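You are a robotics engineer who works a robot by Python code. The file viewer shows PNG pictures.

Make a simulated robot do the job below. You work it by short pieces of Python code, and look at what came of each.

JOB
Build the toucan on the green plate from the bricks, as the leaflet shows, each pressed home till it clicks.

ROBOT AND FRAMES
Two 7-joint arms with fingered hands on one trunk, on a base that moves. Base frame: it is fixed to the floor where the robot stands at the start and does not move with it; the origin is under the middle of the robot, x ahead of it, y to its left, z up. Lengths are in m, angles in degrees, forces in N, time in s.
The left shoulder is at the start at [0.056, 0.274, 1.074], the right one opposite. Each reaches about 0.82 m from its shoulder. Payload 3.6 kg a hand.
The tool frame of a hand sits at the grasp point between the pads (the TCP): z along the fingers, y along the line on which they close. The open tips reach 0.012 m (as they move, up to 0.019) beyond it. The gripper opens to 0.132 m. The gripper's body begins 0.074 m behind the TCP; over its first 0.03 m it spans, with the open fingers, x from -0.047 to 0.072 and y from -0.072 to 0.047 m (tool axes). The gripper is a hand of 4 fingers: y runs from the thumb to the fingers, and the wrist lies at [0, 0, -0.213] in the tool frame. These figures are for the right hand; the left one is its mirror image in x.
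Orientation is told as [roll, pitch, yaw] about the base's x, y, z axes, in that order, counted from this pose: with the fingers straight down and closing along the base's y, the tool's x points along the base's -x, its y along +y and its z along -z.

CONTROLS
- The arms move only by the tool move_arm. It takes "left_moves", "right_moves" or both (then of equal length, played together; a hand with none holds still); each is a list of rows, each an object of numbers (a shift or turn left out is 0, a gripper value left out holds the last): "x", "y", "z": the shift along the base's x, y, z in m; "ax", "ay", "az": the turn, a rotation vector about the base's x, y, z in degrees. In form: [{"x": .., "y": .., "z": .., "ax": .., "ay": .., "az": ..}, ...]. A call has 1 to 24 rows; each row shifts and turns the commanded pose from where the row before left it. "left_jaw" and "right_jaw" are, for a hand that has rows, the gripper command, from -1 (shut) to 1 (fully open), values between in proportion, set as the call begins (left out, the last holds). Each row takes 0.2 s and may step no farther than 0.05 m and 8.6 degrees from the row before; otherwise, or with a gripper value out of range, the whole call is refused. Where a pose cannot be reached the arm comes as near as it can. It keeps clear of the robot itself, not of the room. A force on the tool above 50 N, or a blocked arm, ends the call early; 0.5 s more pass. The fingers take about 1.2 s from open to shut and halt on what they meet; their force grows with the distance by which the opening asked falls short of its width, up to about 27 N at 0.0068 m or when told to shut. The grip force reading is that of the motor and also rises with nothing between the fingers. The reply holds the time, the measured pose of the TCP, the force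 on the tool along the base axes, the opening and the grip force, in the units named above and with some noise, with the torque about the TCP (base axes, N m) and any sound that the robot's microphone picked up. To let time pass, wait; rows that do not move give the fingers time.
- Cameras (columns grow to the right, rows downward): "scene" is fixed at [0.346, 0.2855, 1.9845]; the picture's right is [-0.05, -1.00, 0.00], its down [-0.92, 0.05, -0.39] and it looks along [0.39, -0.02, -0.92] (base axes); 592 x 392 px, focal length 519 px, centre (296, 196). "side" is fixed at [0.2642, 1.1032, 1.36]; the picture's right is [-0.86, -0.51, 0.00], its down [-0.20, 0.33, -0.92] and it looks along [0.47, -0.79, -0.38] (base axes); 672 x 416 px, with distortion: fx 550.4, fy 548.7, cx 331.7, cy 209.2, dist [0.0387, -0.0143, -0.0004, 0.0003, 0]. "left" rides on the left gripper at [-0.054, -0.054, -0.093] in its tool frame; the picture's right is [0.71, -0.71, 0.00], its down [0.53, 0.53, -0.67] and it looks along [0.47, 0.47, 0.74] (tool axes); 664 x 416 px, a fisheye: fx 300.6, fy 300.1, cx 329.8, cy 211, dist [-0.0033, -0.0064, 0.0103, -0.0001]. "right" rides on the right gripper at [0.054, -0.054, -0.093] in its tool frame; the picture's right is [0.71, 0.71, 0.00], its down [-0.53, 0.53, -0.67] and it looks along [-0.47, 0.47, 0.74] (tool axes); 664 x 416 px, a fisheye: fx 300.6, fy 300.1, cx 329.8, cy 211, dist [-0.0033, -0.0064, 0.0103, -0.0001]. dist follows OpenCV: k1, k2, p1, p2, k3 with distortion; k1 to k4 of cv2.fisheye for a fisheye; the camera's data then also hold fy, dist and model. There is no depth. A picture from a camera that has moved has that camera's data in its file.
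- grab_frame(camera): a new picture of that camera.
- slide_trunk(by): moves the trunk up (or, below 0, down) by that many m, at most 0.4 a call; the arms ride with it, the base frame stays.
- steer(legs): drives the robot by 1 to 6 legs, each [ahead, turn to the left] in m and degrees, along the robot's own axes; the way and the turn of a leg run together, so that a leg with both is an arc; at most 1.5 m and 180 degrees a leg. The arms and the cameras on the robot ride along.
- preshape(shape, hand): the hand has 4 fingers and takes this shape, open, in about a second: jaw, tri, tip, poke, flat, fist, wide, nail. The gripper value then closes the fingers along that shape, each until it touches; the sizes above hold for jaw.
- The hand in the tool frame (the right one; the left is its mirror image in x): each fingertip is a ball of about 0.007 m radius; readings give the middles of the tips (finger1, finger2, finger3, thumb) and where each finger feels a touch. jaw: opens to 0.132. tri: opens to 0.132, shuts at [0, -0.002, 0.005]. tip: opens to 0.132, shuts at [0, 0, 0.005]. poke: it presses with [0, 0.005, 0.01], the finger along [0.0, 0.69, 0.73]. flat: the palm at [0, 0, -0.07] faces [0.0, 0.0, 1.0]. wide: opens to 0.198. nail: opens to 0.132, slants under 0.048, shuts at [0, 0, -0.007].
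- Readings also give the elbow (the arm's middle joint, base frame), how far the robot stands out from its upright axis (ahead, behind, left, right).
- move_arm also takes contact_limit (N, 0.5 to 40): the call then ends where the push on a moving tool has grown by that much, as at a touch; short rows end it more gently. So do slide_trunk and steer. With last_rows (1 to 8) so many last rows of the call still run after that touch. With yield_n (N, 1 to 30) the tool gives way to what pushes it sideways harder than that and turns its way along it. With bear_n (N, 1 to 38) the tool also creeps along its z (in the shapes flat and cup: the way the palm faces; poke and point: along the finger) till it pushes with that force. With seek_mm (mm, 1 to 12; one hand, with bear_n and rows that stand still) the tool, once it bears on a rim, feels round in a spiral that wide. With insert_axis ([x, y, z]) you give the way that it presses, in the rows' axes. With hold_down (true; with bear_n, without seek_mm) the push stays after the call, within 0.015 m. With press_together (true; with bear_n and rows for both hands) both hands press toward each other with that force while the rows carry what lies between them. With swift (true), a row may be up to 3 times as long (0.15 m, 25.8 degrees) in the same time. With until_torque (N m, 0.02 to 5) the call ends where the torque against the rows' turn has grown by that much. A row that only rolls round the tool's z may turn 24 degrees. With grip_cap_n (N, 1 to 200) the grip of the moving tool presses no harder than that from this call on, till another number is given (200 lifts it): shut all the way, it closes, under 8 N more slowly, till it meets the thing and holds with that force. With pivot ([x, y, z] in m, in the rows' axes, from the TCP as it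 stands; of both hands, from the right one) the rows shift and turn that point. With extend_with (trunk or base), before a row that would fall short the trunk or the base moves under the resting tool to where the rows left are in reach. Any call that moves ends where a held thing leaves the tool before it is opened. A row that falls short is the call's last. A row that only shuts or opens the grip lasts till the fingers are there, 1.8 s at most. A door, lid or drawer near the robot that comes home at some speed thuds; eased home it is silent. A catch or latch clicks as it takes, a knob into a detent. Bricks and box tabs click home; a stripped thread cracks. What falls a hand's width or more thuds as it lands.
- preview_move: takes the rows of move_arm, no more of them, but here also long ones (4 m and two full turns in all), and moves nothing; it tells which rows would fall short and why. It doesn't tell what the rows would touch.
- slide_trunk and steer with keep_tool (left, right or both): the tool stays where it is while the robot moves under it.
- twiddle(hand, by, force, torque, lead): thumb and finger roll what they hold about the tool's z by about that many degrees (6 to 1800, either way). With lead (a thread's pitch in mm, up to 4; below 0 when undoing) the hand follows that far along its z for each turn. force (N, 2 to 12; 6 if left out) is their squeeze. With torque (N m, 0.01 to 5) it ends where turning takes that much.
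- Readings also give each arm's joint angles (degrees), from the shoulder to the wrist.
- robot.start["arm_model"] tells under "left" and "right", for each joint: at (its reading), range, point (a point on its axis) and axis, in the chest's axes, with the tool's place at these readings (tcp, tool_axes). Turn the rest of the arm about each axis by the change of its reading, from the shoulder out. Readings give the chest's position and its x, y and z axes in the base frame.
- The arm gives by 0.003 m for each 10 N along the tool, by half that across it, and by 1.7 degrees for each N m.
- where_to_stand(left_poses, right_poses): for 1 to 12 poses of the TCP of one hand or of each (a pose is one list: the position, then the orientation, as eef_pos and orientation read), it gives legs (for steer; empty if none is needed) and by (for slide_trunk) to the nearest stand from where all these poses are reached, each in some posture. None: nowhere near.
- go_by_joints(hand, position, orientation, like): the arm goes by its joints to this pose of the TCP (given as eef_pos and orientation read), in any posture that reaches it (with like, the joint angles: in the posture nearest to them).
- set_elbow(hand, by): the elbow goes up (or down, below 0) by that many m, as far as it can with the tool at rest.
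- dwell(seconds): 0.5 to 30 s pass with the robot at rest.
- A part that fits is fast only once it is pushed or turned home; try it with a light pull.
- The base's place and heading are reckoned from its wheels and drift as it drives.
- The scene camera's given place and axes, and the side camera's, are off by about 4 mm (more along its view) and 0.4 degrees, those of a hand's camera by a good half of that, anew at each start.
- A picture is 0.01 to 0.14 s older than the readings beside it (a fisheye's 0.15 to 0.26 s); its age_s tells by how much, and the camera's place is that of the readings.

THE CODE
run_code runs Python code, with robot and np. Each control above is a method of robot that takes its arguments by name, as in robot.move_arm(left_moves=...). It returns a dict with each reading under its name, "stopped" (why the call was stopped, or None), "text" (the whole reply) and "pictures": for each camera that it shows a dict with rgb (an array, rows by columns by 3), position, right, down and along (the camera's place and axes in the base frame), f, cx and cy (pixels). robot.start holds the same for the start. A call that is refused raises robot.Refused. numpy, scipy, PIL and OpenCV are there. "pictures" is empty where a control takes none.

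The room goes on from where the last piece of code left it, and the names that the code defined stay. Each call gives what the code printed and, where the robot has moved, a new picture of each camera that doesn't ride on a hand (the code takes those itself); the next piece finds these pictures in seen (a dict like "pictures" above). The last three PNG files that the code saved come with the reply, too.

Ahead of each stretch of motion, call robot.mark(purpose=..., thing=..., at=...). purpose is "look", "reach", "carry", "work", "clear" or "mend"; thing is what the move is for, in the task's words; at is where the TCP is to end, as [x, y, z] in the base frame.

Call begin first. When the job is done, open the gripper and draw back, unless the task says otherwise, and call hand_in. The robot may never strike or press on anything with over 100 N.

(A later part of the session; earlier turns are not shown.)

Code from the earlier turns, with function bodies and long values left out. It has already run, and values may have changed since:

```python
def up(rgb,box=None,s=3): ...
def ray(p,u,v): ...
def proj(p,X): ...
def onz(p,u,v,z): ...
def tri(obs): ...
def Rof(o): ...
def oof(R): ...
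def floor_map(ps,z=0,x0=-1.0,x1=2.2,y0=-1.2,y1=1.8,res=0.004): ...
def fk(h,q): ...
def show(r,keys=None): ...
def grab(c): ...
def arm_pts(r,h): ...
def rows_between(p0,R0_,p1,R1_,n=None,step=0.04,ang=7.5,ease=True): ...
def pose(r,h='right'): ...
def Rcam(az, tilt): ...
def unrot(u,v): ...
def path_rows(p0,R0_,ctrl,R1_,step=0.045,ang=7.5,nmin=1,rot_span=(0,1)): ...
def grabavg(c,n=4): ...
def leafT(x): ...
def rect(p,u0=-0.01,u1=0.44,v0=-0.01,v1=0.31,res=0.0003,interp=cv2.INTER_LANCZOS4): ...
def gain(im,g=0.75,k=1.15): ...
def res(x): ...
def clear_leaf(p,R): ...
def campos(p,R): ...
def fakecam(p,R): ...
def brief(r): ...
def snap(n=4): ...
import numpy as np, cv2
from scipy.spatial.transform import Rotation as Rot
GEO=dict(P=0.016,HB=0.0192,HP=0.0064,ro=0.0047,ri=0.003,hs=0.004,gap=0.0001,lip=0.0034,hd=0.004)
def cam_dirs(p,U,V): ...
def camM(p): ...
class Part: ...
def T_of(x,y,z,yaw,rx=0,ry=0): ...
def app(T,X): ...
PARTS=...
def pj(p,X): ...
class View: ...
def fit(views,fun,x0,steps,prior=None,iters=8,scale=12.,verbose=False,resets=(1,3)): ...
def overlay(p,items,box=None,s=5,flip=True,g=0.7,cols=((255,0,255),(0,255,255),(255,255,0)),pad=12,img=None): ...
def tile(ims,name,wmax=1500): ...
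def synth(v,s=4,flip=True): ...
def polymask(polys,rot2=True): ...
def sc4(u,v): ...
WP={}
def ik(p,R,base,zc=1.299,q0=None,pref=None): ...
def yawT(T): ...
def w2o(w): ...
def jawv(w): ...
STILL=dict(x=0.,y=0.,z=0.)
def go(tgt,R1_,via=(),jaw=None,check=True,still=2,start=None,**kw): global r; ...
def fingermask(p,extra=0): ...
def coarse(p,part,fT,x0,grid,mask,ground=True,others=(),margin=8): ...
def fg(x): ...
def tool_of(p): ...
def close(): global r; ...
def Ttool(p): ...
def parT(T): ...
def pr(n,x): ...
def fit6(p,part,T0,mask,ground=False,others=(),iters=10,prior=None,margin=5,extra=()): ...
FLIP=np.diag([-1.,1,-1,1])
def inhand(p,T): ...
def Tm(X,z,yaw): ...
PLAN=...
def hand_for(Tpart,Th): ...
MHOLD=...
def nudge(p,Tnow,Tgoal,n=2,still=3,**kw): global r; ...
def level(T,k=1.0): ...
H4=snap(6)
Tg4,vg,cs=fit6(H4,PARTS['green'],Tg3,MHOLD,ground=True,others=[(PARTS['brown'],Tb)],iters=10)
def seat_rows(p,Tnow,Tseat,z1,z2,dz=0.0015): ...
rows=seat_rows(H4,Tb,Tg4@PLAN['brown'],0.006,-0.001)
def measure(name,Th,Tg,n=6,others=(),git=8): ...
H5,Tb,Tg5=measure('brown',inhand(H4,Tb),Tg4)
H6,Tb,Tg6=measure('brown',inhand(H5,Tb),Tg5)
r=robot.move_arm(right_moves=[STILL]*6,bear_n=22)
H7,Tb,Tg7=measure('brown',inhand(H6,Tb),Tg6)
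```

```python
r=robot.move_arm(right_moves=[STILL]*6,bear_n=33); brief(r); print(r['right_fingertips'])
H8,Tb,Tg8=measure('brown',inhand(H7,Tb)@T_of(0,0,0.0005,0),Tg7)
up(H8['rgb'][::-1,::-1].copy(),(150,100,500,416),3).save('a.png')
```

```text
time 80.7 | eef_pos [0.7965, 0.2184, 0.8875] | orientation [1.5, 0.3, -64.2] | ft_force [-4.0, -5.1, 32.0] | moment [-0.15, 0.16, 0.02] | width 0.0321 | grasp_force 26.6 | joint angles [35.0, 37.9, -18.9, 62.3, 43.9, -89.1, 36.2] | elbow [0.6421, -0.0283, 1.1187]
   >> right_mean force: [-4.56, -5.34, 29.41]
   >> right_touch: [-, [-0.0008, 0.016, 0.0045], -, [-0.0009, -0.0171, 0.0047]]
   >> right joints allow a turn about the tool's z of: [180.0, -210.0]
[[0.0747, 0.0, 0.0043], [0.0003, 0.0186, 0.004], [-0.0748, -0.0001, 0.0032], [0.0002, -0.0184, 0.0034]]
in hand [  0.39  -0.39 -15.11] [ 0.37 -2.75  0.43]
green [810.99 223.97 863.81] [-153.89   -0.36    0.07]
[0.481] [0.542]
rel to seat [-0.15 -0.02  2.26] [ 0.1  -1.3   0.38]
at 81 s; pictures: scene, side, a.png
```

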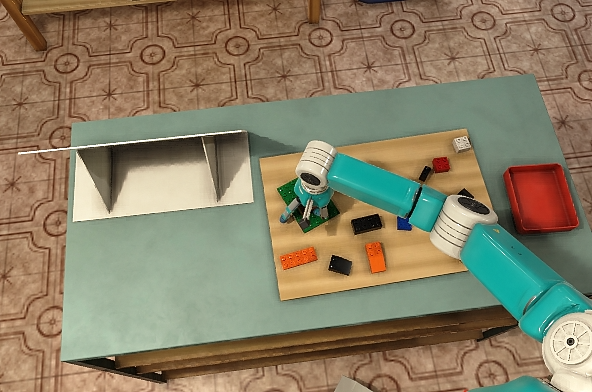

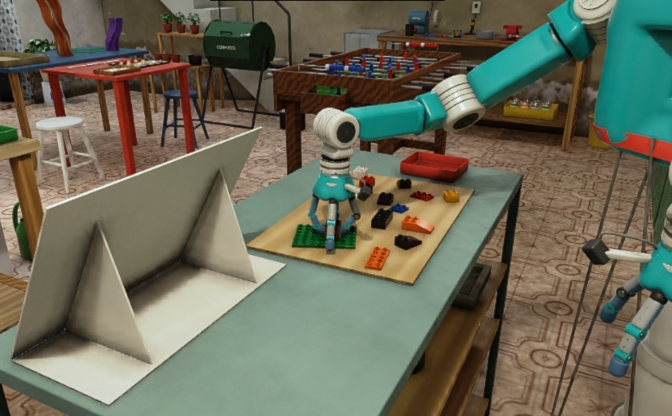

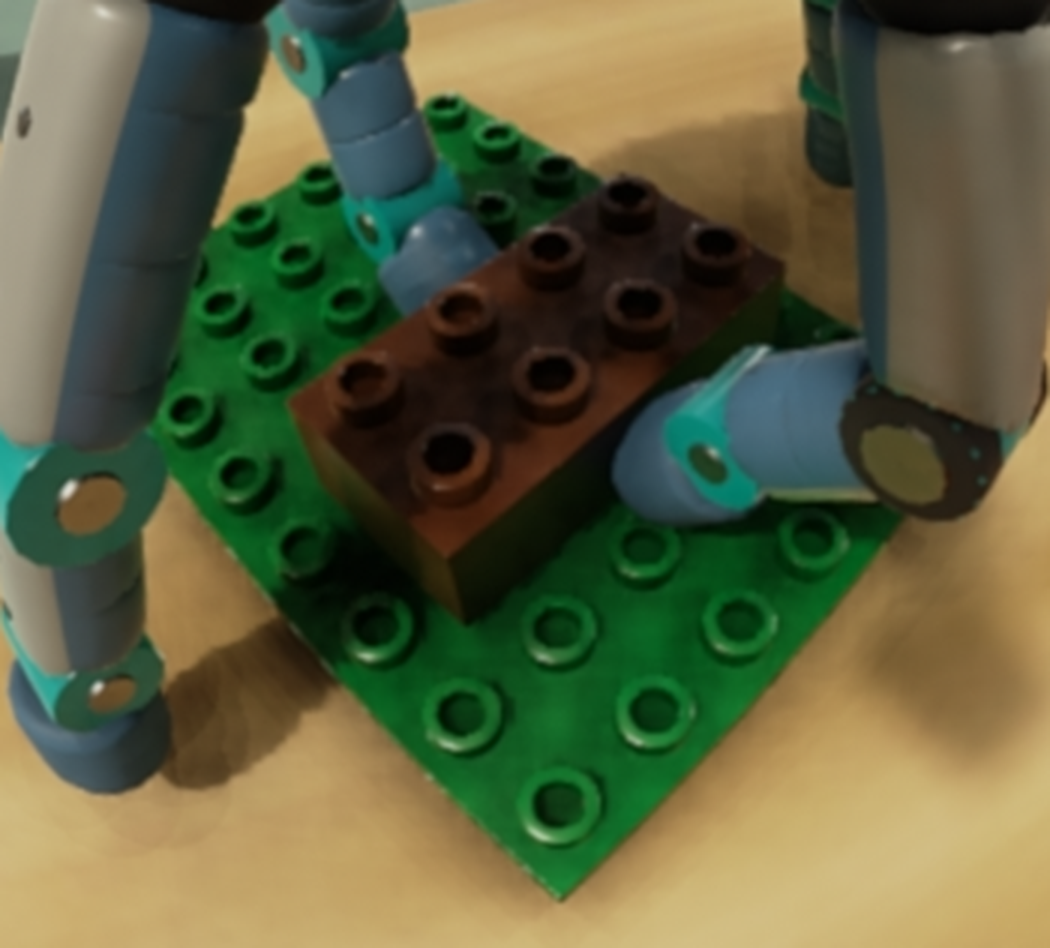

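```python
r=robot.move_arm(right_moves=[dict(x=-0.0004,y=-0.0005)]*2+[STILL]*8,bear_n=38); brief(r); print(r['right_fingertips'])
H9,Tb,Tg9=measure('brown',inhand(H8,Tb)@T_of(0,0,0.0003,0),Tg8)
up(H9['rgb'][::-1,::-1].copy(),(150,100,500,416),3).save('a.png')
```

```text
time 82.9 | eef_pos [0.7978, 0.2178, 0.8878] | orientation [1.7, 0.4, -64.4] | ft_force [-5.6, -5.5, 38.9] | moment [-0.12, 0.15, -0.02] | width 0.0342 | grasp_force 26.6 | joint angles [34.8, 37.8, -18.8, 62.4, 43.8, -88.7, 36.3] | elbow [0.6376, -0.0286, 1.1191]
   >> right_mean force: [-4.62, -6.3, 36.96]
   >> right_touch: [-, [-0.0014, 0.017, 0.0039], -, [-0.0003, -0.0177, 0.0035]]
   >> right joints allow a turn about the tool's z of: [180.0, -210.0]
[[0.0747, 0.0, 0.0043], [0.0005, 0.0193, 0.0022], [-0.0748, -0.0001, 0.0032], [-0.0003, -0.0174, 0.0016]]
in hand [  0.71   0.15 -14.65] [ 0.26 -2.79  0.14]
green [811.26 224.31 864.21] [-154.02   -0.32    0.08]
[0.506] [0.56]
rel to seat [0.02 0.21 2.08] [ 0.01 -1.04  0.19]
at 83 s; pictures: scene, side, a.png
```

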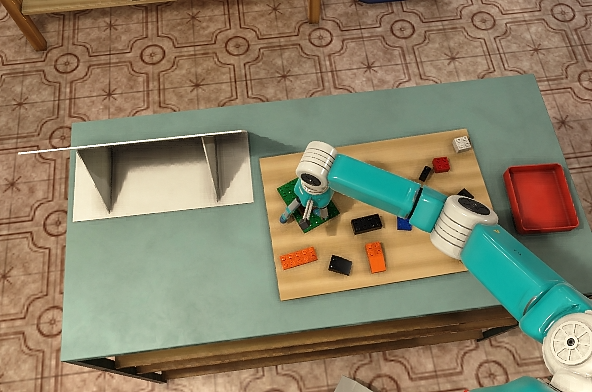

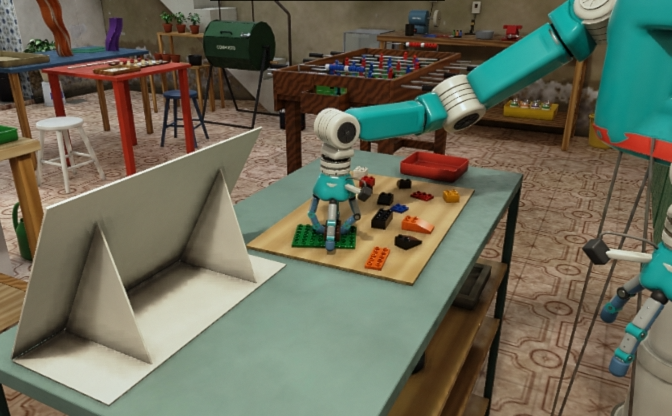

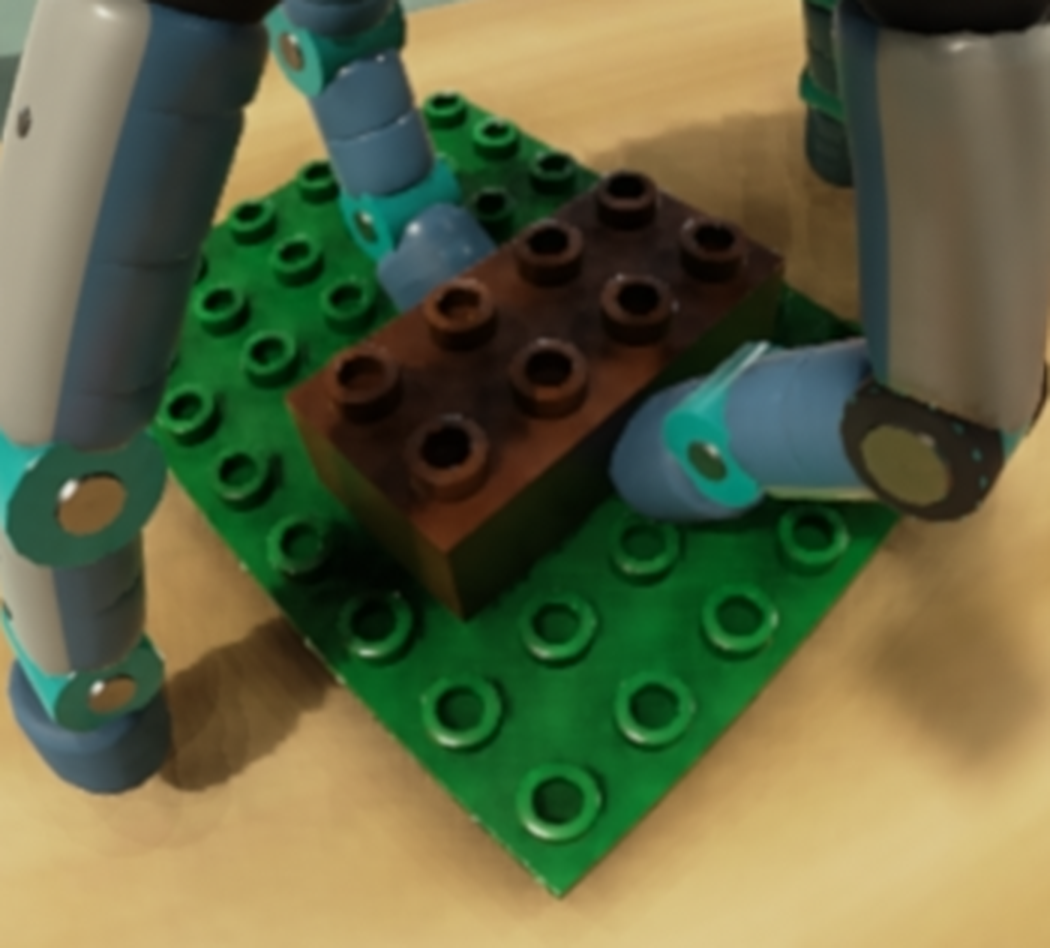

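```python
r=robot.dwell(seconds=0.5); print(r['text'])
H10,Tb,Tg10=measure('brown',inhand(H9,Tb),Tg9)
```

```text
time: 83.4
left_eef_pos: [0.2174, 0.4804, 0.9822]
left_orientation: [0.0, 0.4, 55.5]
left_ft_force: [-1.0, -0.7, 0.0]
left_mean force: [0.39, -0.38, -0.43]
left_moment: [0.02, -0.03, -0.03]
left_width: 0.132
left_grasp_force: 0.1
left_shape: jaw
left_fingertips: [[-0.0729, -0.0002, 0.0046], [-0.0007, 0.0727, 0.0052], [0.0736, 0.0, 0.0049], [0.0002, -0.0735, 0.0048]]
left_joint angles: [51.2, 44.0, -56.8, 108.1, -112.9, 95.2, -23.2]
left_elbow: [-0.0656, 0.5134, 1.1845]
right_eef_pos: [0.7978, 0.2178, 0.8877]
right_orientation: [1.7, 0.4, -64.4]
right_ft_force: [-5.9, -5.1, 39.6]
right_mean force: [-5.18, -5.13, 38.21]
right_moment: [-0.11, 0.12, -0.12]
right_width: 0.0342
right_grasp_force: 26.6
right_shape: tip
right_fingertips: [[0.0747, 0.0, 0.0043], [0.0005, 0.0193, 0.0022], [-0.0748, -0.0001, 0.0032], [-0.0003, -0.0174, 0.0016]]
right_touch: [-, [-0.0003, 0.0175, 0.0038], -, [-0.0008, -0.0165, 0.0038]]
right_joint angles: [34.9, 37.8, -18.8, 62.3, 43.7, -88.7, 36.2]
right_elbow: [0.6418, -0.0304, 1.1193]
trunk travel left (down, up): [-0.577, 0.098]
robot x, y, heading: [0.1466, 0.0386, 55.6]
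stands out: [0.566, 0.257, 0.515, 0.517]
chest position: [0.1439, 0.0358, 1.2994]
chest axes: [[0.5645, 0.8254, 0.0008], [-0.8254, 0.5645, -0.0023], [-0.0023, 0.0007, 1.0]]
stops so far: 2
in hand [  0.69   0.07 -14.58] [ 0.39 -2.79  0.25]
green [811.25 224.28 864.3 ] [-153.94   -0.27    0.09]
[0.501] [0.554]
rel to seat [-0.02  0.18  2.08] [ 0.07 -1.05  0.34]
at 83 s; pictures: scene, side
```

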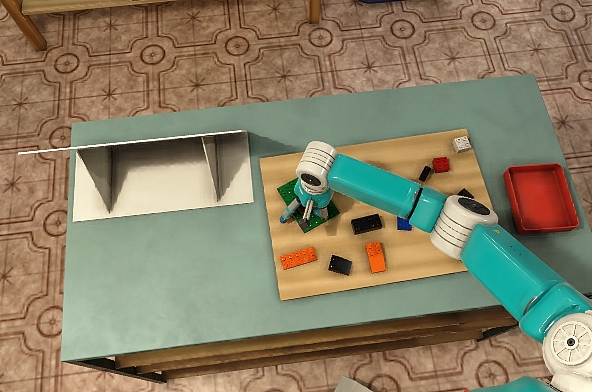

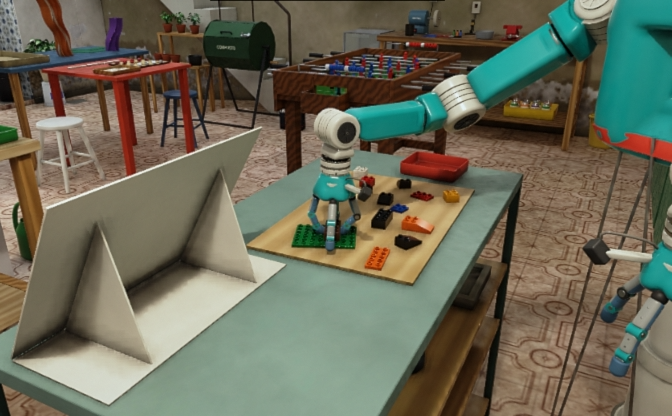

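```python
r=robot.move_arm(right_moves=[dict(x=-0.001,y=-0.001,z=-0.0002)]*4+[dict(z=-0.0006)]*3+[STILL]*2,contact_limit=9); brief(r); print(r['right_fingertips'])
H11,Tb,Tg11=measure('brown',inhand(H10,Tb),Tg10)
```

```text
time 85.4 | eef_pos [0.795, 0.2165, 0.8862] | orientation [2.5, 0.5, -64.3] | ft_force [-0.2, -0.2, 40.2] | moment [-0.08, 0.01, -0.1] | width 0.0338 | grasp_force 27.3 | joint angles [33.9, 38.0, -18.6, 64.1, 43.4, -88.6, 37.0] | elbow [0.641, -0.0356, 1.1179]
   >> right_mean force: [0.41, -0.62, 40.25]
   >> right_touch: [-, [-0.0007, 0.0171, 0.0054], -, [-0.0006, -0.0161, 0.0036]]
   >> right joints allow a turn about the tool's z of: [180.0, -220.0]
[[0.0747, 0.0, 0.0043], [-0.0001, 0.0202, 0.0029], [-0.0748, -0.0001, 0.0032], [0.0001, -0.0169, 0.0018]]
in hand [  0.63   1.28 -14.31] [ 0.46 -3.28  0.07]
green [812.64 224.48 862.53] [-153.9    -0.3     0.07]
[0.456] [0.526]
rel to seat [-0.11  0.12  2.16] [ 0.13 -0.86  0.31]
at 85 s; pictures: scene, side
```

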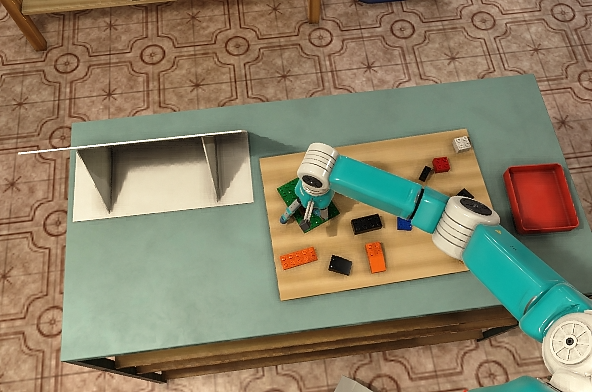

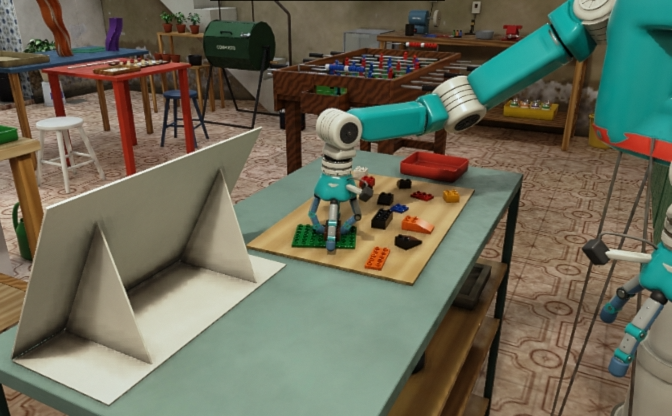

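```python
r=robot.move_arm(right_moves=[dict(x=0.0011,y=0.0012)]*4+[STILL]*4,bear_n=1.5); brief(r); print(r['right_fingertips'])
H12,Tb,Tg12=measure('brown',inhand(H7,Tb) if False else T_of(0.0003,0,-0.017,0.3,-1.5,0.1),Tg11)
print(tool_of(H12)[0],oof(tool_of(H12)[1]))
```

```text
time 87.2 | eef_pos [0.7947, 0.2172, 0.8897] | orientation [1.2, 0.1, -64.3] | ft_force [-0.6, 0.0, 1.4] | moment [-0.01, -0.01, -0.05] | width 0.0306 | grasp_force 27.2 | joint angles [34.4, 38.2, -18.6, 64.1, 44.0, -90.3, 36.9] | elbow [0.6438, -0.033, 1.1172]
   >> right_mean force: [-0.75, 0.18, 2.78]
   >> right_touch: [-, [0.0002, 0.0174, 0.0034], -, [0.0001, -0.0152, 0.0044]]
   >> right joints allow a turn about the tool's z of: [180.0, -220.0]
[[0.0747, 0.0, 0.0043], [0.0006, 0.0208, 0.0049], [-0.0748, -0.0001, 0.0032], [-0.0005, -0.0186, 0.0029]]
in hand [  0.26   0.8  -16.61] [ 0.23 -2.19  0.22]
green [812.49 224.57 864.64] [-153.94   -0.59    0.14]
[0.501] [0.565]
rel to seat [-0.07 -0.    2.31] [-0.02 -1.25 -0.13]
[0.797  0.2172 0.8899] [  1.0826   0.2458 -64.1984]
at 87 s; pictures: scene, side
```

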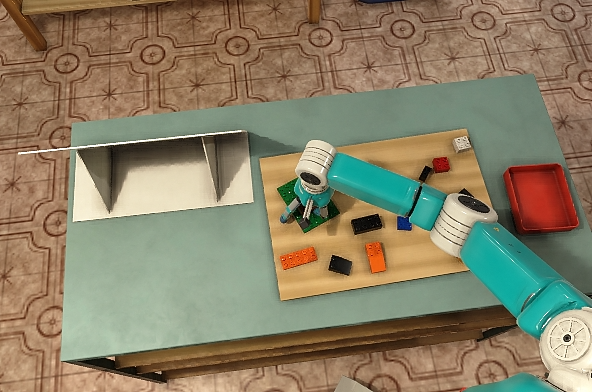

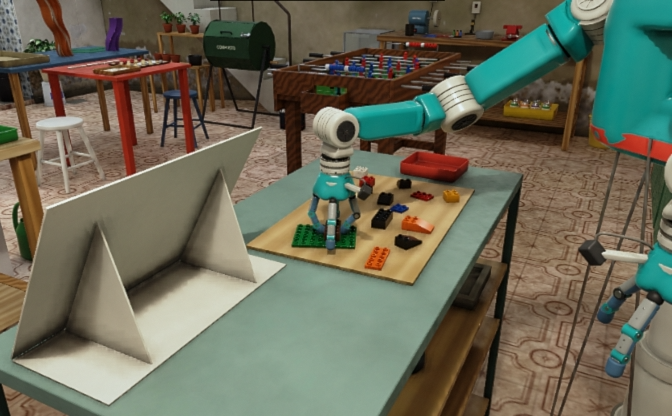

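```python
r=robot.move_arm(right_moves=[STILL,STILL,dict(z=0.003,ax=-0.25,ay=0.45),dict(z=0.003,ax=-0.25,ay=0.45)],right_jaw=jawv(0.041)); brief(r)
close()
H13,Tb,Tg13=measure('brown',T_of(0.0003,0.0005,-0.0225,0.3,-1,0.1),Tg12)
up(H13['rgb'][::-1,::-1].copy(),(150,100,500,416),3).save('a.png')
```

```text
time 89.1 | eef_pos [0.7954, 0.2174, 0.8939] | orientation [0.2, 0.0, -64.2] | ft_force [0.1, 0.6, 1.0] | moment [-0.01, -0.01, 0.0] | width 0.0412 | grasp_force 0.0 | joint angles [35.2, 38.4, -18.5, 63.6, 44.6, -91.7, 36.6] | elbow [0.6428, -0.0313, 1.1194]
   >> right joints allow a turn about the tool's z of: [180.0, -220.0]
time 90.6 | eef_pos [0.7956, 0.2175, 0.8938] | orientation [0.2, 0.0, -64.2] | ft_force [0.2, 0.4, -0.1] | moment [0.01, -0.04, 0.0] | width 0.0303 | grasp_force 26.4 | joint angles [35.2, 38.4, -18.5, 63.5, 44.6, -91.6, 36.6] | elbow [0.6428, -0.0313, 1.1194]
   >> right_mean force: [0.05, -0.15, -0.16]
   >> right_touch: [-, [-0.0003, 0.0159, 0.0034], -, [0.001, -0.0148, 0.0036]]
   >> right joints allow a turn about the tool's z of: [180.0, -220.0]
[[0.0894, 0.0004, -0.0034], [0.0002, 0.0195, 0.0045], [-0.0894, 0.0, -0.0027], [-0.0001, -0.0187, 0.0041]]
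in hand [ -0.     0.38 -21.13] [ 0.11 -1.03  0.03]
green [811.88 224.69 864.06] [-154.      0.18    0.47]
[0.529] [0.565]
rel to seat [-0.04  0.02  2.16] [-0.03 -1.37  0.2 ]
at 91 s; pictures: scene, side, a.png
```

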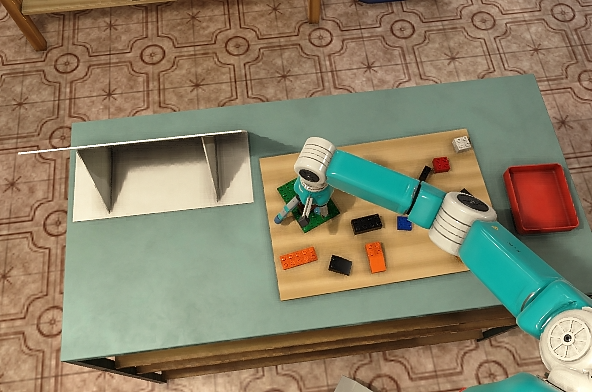

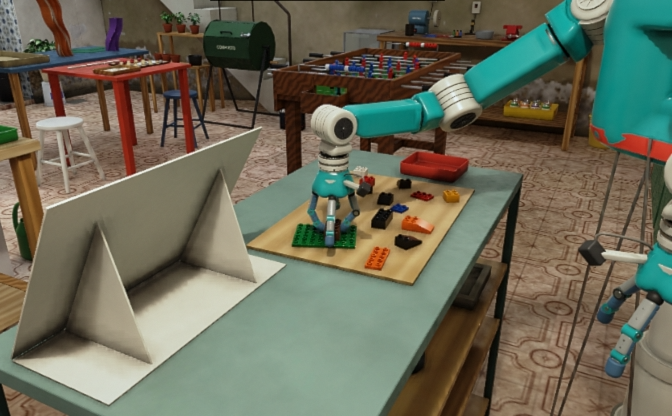

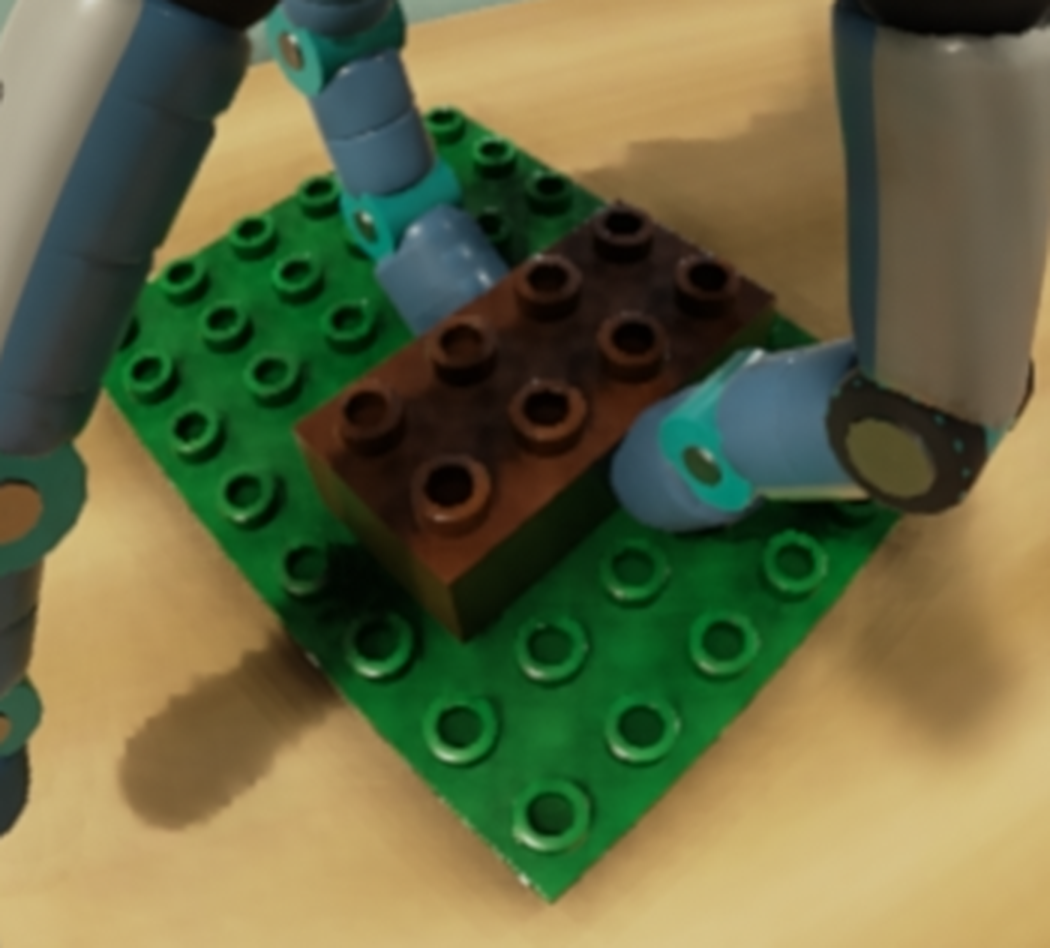

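```python
r=robot.move_arm(right_moves=[dict(x=-0.001,y=-0.001)]*4+[STILL]*5,bear_n=38); brief(r); print(r['right_fingertips'])
H14,Tb,Tg14=measure('brown',T_of(0.0003,0.0005,-0.018,0.3,-2,0.1),Tg13)
up(H14['rgb'][::-1,::-1].copy(),(150,100,500,416),3).save('a.png')
```

```text
time 92.6 | eef_pos [0.7951, 0.2179, 0.8861] | orientation [1.4, 0.3, -64.3] | ft_force [-0.1, -4.7, 38.7] | moment [-0.04, -0.01, 0.01] | width 0.0354 | grasp_force 27.1 | joint angles [34.7, 37.7, -18.5, 62.6, 43.7, -89.3, 36.2] | elbow [0.6399, -0.0288, 1.1167]
   >> right_mean force: [-0.23, -2.51, 34.31]
   >> right_touch: [-, [-0.0006, 0.0182, 0.0031], -, [-0.0013, -0.015, 0.0032]]
   >> right joints allow a turn about the tool's z of: [180.0, -210.0]
   >> heard: click
[[0.076, -0.0006, 0.0027], [0.0001, 0.02, 0.0039], [-0.0759, 0.0004, 0.0034], [0.0, -0.0162, 0.0016]]
in hand [  0.59   1.52 -16.67] [-0.01 -1.   -0.39]
green [811.17 225.55 863.1 ] [-154.01   -0.28    0.18]
[0.458] [0.583]
rel to seat [-0.01  0.12  0.19] [-0.19  0.31 -0.28]
at 93 s; pictures: scene, side, a.png
```

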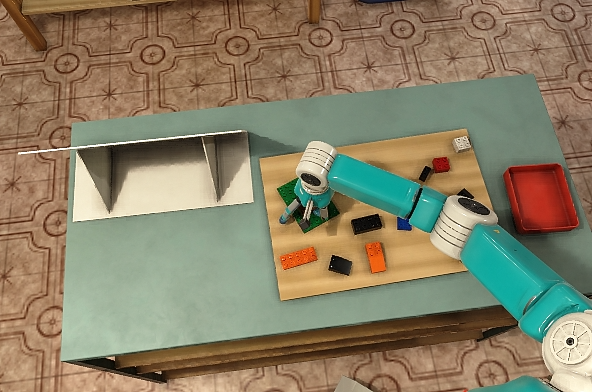

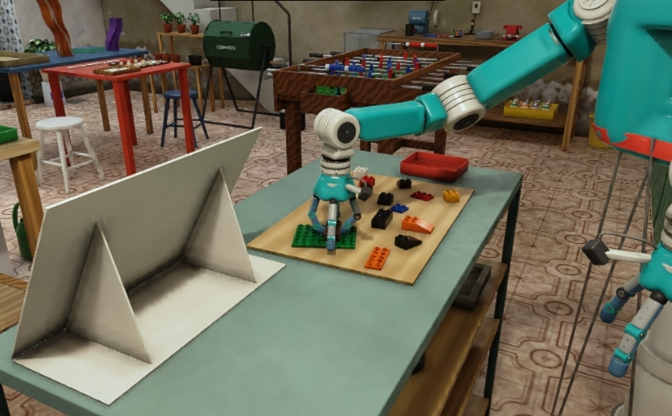

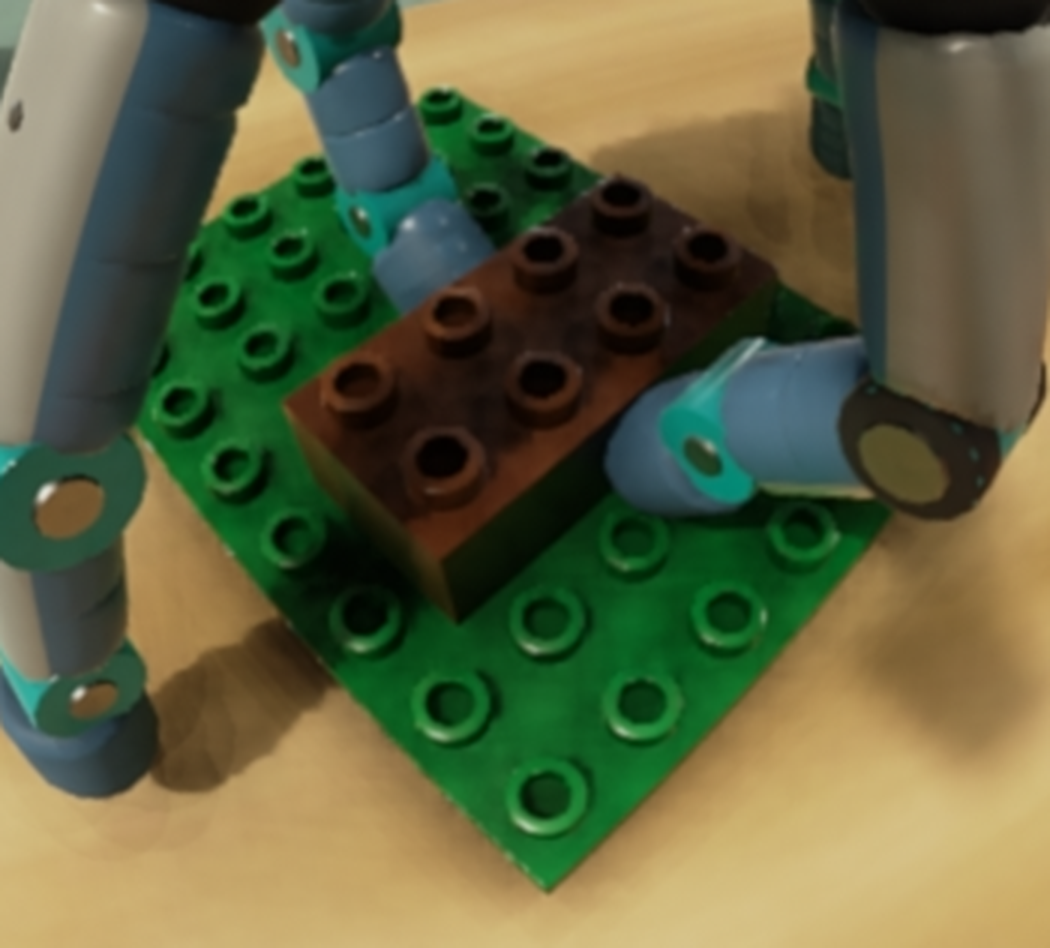

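```python
ZB=0.8638
DX=np.array([0.0022,0.0])      # the hand camera sees things this far too far along the hand's x
def rz(a): 
    a=np.radians(a); return np.array([[np.cos(a),-np.sin(a)],[np.sin(a),np.cos(a)]])
def truepos(xy,toolyaw): return np.array(xy[:2])-rz(toolyaw)@DX
# odom positions of the loose parts, from the scene fit tied to the plate and the brown brick
gA=truepos([0.8131,0.2254],-64); bA=truepos([0.6668,-0.1866],8)
dw=WP['brown'][:2]-WP['green'][:2]; do=bA-gA
DYAW=np.degrees(np.arctan2(do[1],do[0])-np.arctan2(dw[1],dw[0])); SCL=np.linalg.norm(do)/np.linalg.norm(dw); print(gA,bA,DYAW,SCL)
def w2o(w): return np.r_[gA+SCL*rz(DYAW)@(np.array(w[:2])-WP['green'][:2]),w[2]+DYAW]
WP['slopeA']=np.array([0.7975,-0.1295,-49.5])
OP={n:w2o(w) for n,w in WP.items()}
for n in OP: print(n,OP[n])
BUILT=['brown']
TGT=T_of(*truepos([0.8115,0.2248],-64),ZB,206.0)   # plate, free of the camera's offset
def unload(lat=0.004,n=6):
    global r
    r=robot.move_arm(right_moves=[dict(x=lat/4,y=lat/4)]*4+[STILL]*(n-4),bear_n=1.5); brief(r)
def to_pick(name,gx,toolyaw,w,zh=0.925,lift=0.07,wait=1,ztravel=None):
    global r
    o=OP[name]; g=o[:2]+rz(o[2])@[gx,0]
    p0,R_0=tool_of(grab('right')); tg=np.array([g[0],g[1],zh])
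    dyaw=toolyaw-oof(R_0)[2]
    Rm=Rof([0,0,toolyaw]); rv=np.degrees(Rot.from_matrix(Rm@R_0.T).as_rotvec())
    zt=max(p0[2]+lift,zh+0.04) if ztravel is None else ztravel
    rows=path_rows(p0,R_0,[[p0[0],p0[1],zt],[tg[0],tg[1],zt],tg],Rm,rot_span=(0.15,0.95))
    pv=robot.preview_move(right_moves=rows)['text']
    if not pv.startswith('every'): print('NOT MOVED',pv); return False
    r=robot.move_arm(right_moves=[STILL]*wait+rows+[STILL]*2,right_jaw=jawv(w)); brief(r)
    return r['stopped'] is None
robot.mark(purpose='clear',thing='brown 2x4 brick',at=[0.796,0.218,0.92])
unload()
o=OP['tail']; robot.mark(purpose='reach',thing='black 2x3 slope',at=[float(o[0]),float(o[1]),0.885])
ok=to_pick('tail',-0.004,o[2],0.05,wait=2)
H=snap(6); up(H['rgb'][::-1,::-1].copy(),None,2).save('a.png')
```

```text
[0.8121 0.2274] [ 0.6646 -0.1869] -1.477593410909646 0.9987106676698239
green [ 0.8121  0.2274 26.2607]
jaw [  0.6759   0.2585 -77.0375]
tail [   0.6511    0.1679 -109.4582]
beak [   0.6631    0.0887 -174.0273]
body [  0.7417   0.0992 -80.2892]
blue [  0.7392   0.0121 -98.3415]
slopeB [ 0.787  -0.0125 97.7164]
neck [  0.8569  -0.0553 -38.553 ]
spare [  0.8772  -0.0966 -85.7901]
white [  0.9267  -0.1563 -79.7118]
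slopeA [  0.7936  -0.1381 -50.9776]
red [  0.7236  -0.089  -11.7267]
yellow [  0.6566  -0.1072 -55.6318]
brown [ 0.6646 -0.1869  8.29  ]
time 94.0 | eef_pos [0.7945, 0.2177, 0.8901] | orientation [0.3, 0.0, -64.2] | ft_force [-0.5, 0.6, 3.1] | moment [0.03, -0.02, 0.01] | width 0.0336 | grasp_force 27.0 | joint angles [35.1, 37.9, -18.4, 62.8, 44.2, -90.8, 36.2] | elbow [0.6389, -0.0283, 1.1183]
   >> right_mean force: [-1.06, -0.11, 4.4]
   >> right_touch: [-, [-0.0001, 0.0163, 0.0032], -, [-0.0003, -0.0147, 0.0023]]
   >> right joints allow a turn about the tool's z of: [180.0, -220.0]
time 97.6 | eef_pos [0.651, 0.1707, 0.9225] | orientation [-0.1, 0.1, -109.4] | ft_force [0.6, 0.4, 1.2] | moment [-0.01, -0.02, 0.01] | width 0.0505 | grasp_force 0.0 | joint angles [19.0, 43.8, -22.4, 106.6, 49.1, -102.7, 109.1] | elbow [0.6311, -0.1137, 1.0928]
   >> right_mean force: [0.09, -0.06, -0.32]
   >> right joints allow a turn about the tool's z of: [80.0, -300.0]
at 98 s; pictures: scene, side, a.png
```

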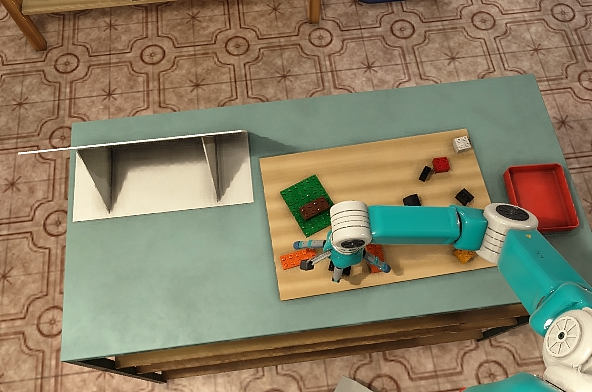

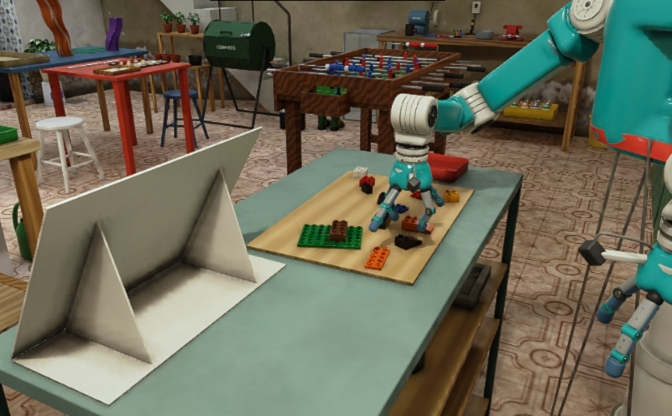

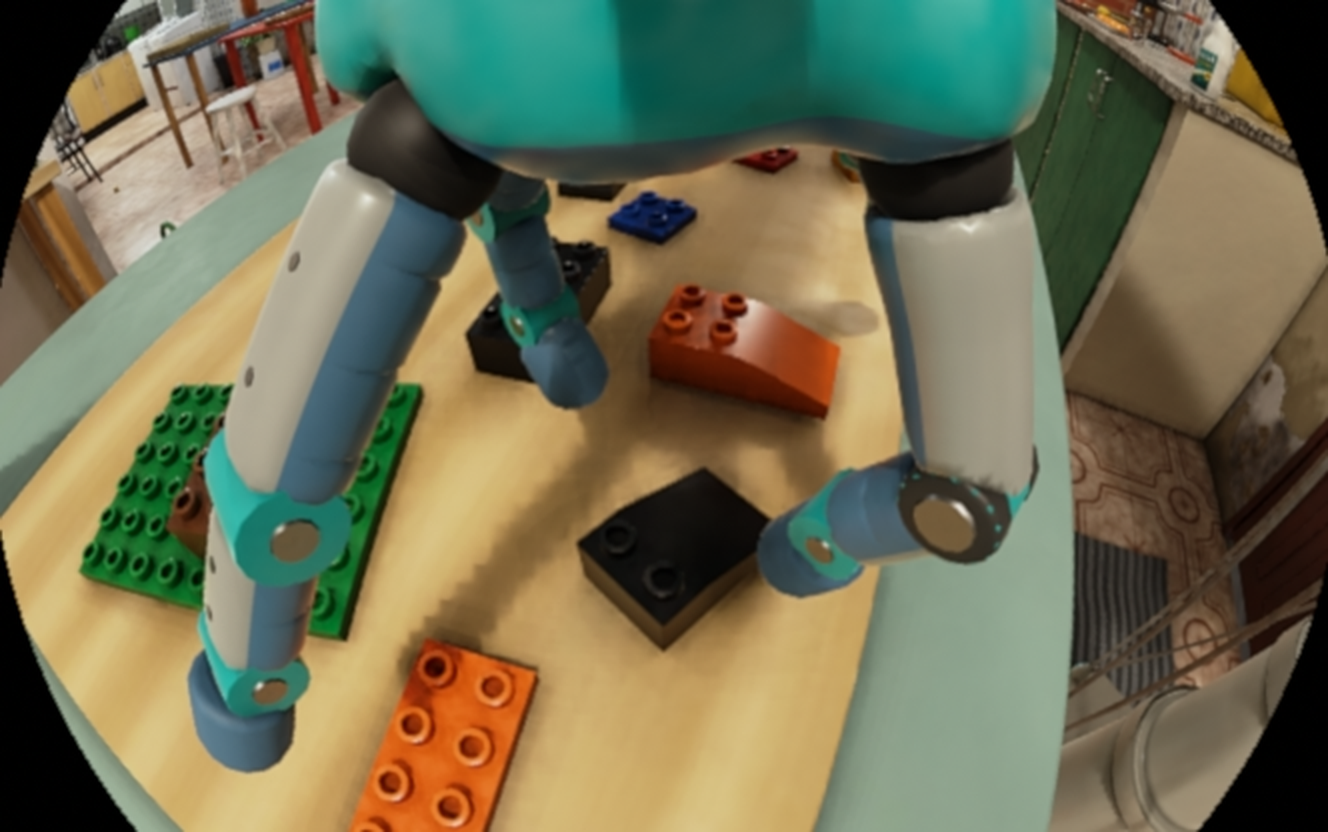

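```python
def asm(T,names=None): return [(PARTS['green'],T)]+[(PARTS[n],T@PLAN[n]) for n in (BUILT if names is None else names)]
def scene_plate(x0=None):
    S=grabavg('scene',3); x0=WP['green']+[0,0,180] if x0 is None else x0
    f=lambda x:[(S,asm(T_of(x[0],x[1],0.8675,x[2])))]
    hsv=cv2.cvtColor(S['rgb'],cv2.COLOR_RGB2HSV).astype(int)
    m=((hsv[...,0]>80)&(hsv[...,0]<120)&(hsv[...,1]>70))|((hsv[...,1]<50)&(hsv[...,2]>150))
    m=cv2.dilate(m.astype(np.uint8),np.ones((3,3),np.uint8))>0
    v=View(S,f(x0)[0][1],m,margin=4,ground=False)
    x,sg,cs=fit([v],f,x0,[8e-4,8e-4,1],iters=12,scale=25,resets=(1,3,5))
    return x,overlay(S,f(x)[0][1],s=8,flip=False)
xs,ov=scene_plate(WP['green']+[-0.006,-0.007,180]); print(xs,WP['green'])
MPICK=polymask([[(310,0),(1062,0),(1050,120),(1040,190),(1045,480),(1000,570),(860,585),(800,604),(752,560),(770,505),(830,465),(905,450),(865,230),(810,160),(640,190),(555,190),(570,290),(615,380),(570,415),(520,375),(470,250),(390,500),(310,760),(240,775),(185,700),(205,460),(320,170),(345,110)]])
def fit_loose(p,name,x0=None,grid=None,mask=None):
    mask=MPICK if mask is None else mask
    if x0 is None:
        x0=OP[name].copy(); x0[:2]+=rz(oof(tool_of(p)[1])[2])@DX
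    fT=lambda x:T_of(x[0],x[1],ZB,x[2])
    x0=coarse(p,PARTS[name],fT,x0,grid or [np.arange(-2,3)*0.0015]*2,mask)
    x0=np.r_[x0[:2],ZB,x0[2]]
    f=lambda x:[(p,[(PARTS[name],T_of(*x))])]
    v=View(p,f(x0)[0][1],mask)
    x,sg,cs=fit([v],f,x0,[2e-4,2e-4,3e-4,.5],iters=12,prior=(x0,[1,1,0.001,100]))
    pr(name,x); print(cs,'vs guess',np.round((truepos(x,oof(tool_of(p)[1])[2])-OP[name][:2])*1000,1),round(x[3]-OP[name][2],1))
    return x,v
x,v=fit_loose(H,'tail')
tile([synth(v,3),overlay(H,[(PARTS['tail'],T_of(*x))],s=5),ov],'a.png')
```

```text
[  0.7942   0.23   206.1401] [ 0.8066  0.2368 27.7383]
tail [648.76 165.56 863.39] [-109.83]
[0.211] vs guess [-1.6 -0.3] -0.4
at 98 s; pictures: a.png
```

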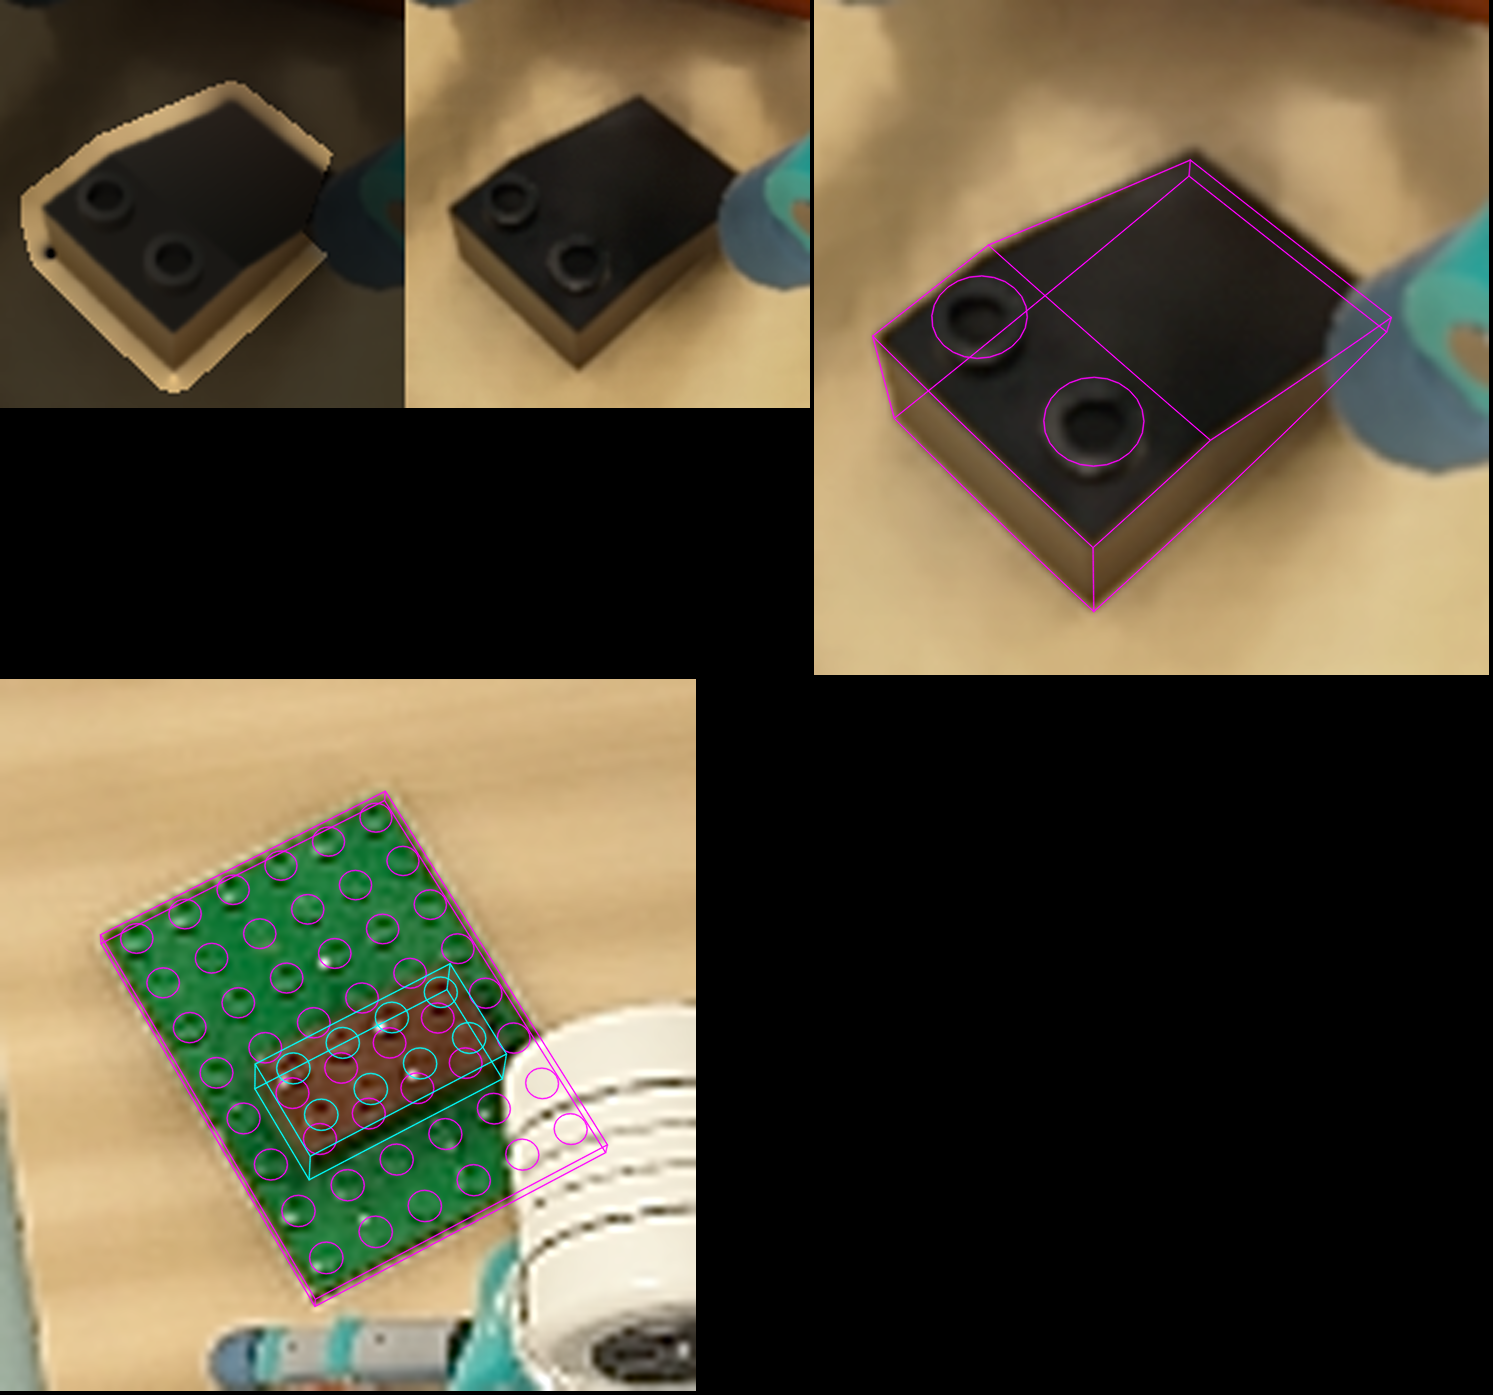

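```python
def fl(x):
    GEO['lip']=x[4]; return [(H,[(PARTS['tail'],T_of(*x[:4]))])]
x0=np.r_[x,0.0045]; v=View(H,fl(x0)[0][1],MPICK); xx,sg,cs=fit([v],fl,x0,[2e-4,2e-4,3e-4,.5,4e-4],iters=10); print(xx*[1000,1000,1000,1,1000],cs)
x=xx[:4]
def plate_from_scene(xs): 
    o=w2o(xs); return T_of(o[0],o[1],ZB,o[2])
TGT=plate_from_scene(xs); pr('plate',parT(TGT))
def grip(p,x,gx,zin,toolyaw=None,gy=0.0):
    """x: part as the hand camera sees it; the true grip point gx along the part's x"""
    global r
    ty=x[3] if toolyaw is None else toolyaw
    g=x[:2]+rz(x[3])@[gx,gy]-rz(ty)@(DX+[0,0.0004])
    ok=go([g[0],g[1],ZB+zin],Rof([0,0,ty]),via=[[g[0],g[1],ZB+zin+0.02]],start=tool_of(p),step=0.02,still=1)
    if ok: close()
    Th=np.linalg.inv(T_of(g[0],g[1],ZB+zin,ty))@T_of(x[0],x[1],ZB,x[3])
    return ok,Th
def carry(name,Th,off=(0,0,0.012),lift=0.08,ztravel=None):
    """to the hover above the seat; off in the model's frame"""
    global r
    Tp=TGT@T_of(*off,0)@PLAN[name]; Hh=Tp@np.linalg.inv(Th); ty=yawT(Hh)
    tg=Hh[:3,3]+np.r_[rz(ty)@DX,0]
    p0,R_0=tool_of(grab('right'))
    zt=max(p0[2]+lift,tg[2]+0.07) if ztravel is None else ztravel
    seat=(TGT@PLAN[name]@np.linalg.inv(Th))[:3,3]
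    robot.mark(purpose='carry',thing=NAMES[name],at=list(map(float,seat)))
    return go(tg,Rof([0,0,ty]),via=[[p0[0],p0[1],zt],[tg[0],tg[1],zt]],start=(p0,R_0),rot_span=(0.1,0.85),still=3)
NAMES=dict(brown='brown 2x4 brick',tail='black 2x3 slope',red='red 2x3 plate',body='black 2x4 brick',slopeB='black 2x2 slope',white='white 2x2 brick',neck='black 1x2 brick',yellow='yellow 2x2 brick',jaw='orange 2x5 plate',blue='blue 2x2 plate',slopeA='second black 2x2 slope',beak='orange 2x4 slope')
ok,Th=grip(H,x,-0.004,0.022); pr('expected in hand',parT(Th))
if ok and 0.024<r['right_width']<0.034:
    ok=carry('tail',Th,off=(-0.007,0,0.013)); print(r['right_fingertips'])
    H=snap(6); up(H['rgb'][::-1,::-1].copy(),None,2).save('a.png')
```

```text
[ 648.9205  165.0783  861.611  -110.5792    7.376 ] [0.12]
plate [799.57 220.99 863.8 ] [-155.34    0.      0.  ]
time 98.5 | eef_pos [0.6503, 0.1718, 0.8858] | orientation [0.1, -0.2, -110.7] | ft_force [0.2, -0.2, 0.1] | moment [0.02, -0.01, 0.02] | width 0.0505 | grasp_force 0.0 | joint angles [17.5, 41.6, -24.6, 102.3, 45.4, -98.1, 108.3] | elbow [0.6181, -0.1157, 1.0832]
   >> right joints allow a turn about the tool's z of: [120.0, -300.0]
time 100.2 | eef_pos [0.6504, 0.1719, 0.8861] | orientation [0.1, -0.1, -110.7] | ft_force [0.4, -0.1, 0.4] | moment [-0.03, 0.01, 0.0] | width 0.0278 | grasp_force 27.0 | joint angles [17.5, 41.6, -24.6, 102.3, 45.4, -98.2, 108.3] | elbow [0.6181, -0.1157, 1.0832]
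   >> right_mean force: [0.05, 0.14, 0.06]
   >> right_touch: [-, [0.0009, 0.0172, 0.0042], -, [-0.0001, -0.0133, 0.0041]]
   >> right joints allow a turn about the tool's z of: [120.0, -300.0]
[[0.089, 0.0004, -0.0025], [0.0005, 0.0211, 0.005], [-0.0878, 0.0002, -0.0028], [-0.0003, -0.0173, 0.0042]]
expected in hand [  6.2   0.4 -22. ] [0. 0. 0.]
Traceback (most recent call last):
  File "code49", line 31, in <module>
    ok=carry('tail',Th,off=(-0.007,0,0.013)); print(r['right_fingertips'])
  File "code49", line 27, in carry
    return go(tg,Rof([0,0,ty]),via=[[p0[0],p0[1],zt],[tg[0],tg[1],zt]],start=(p0,R_0),rot_span=(0.1,0.85),still=3)
  File "code30", line 15, in go
    pv=robot.preview_move(right_moves=rows)['text']
       ~~~~~~~~~~~~~~~~~~^^^^^^^^^^^^^^^^^^
Refused: the rows must be a list of 1 to 24 entries
at 100 s; pictures: scene, side
```

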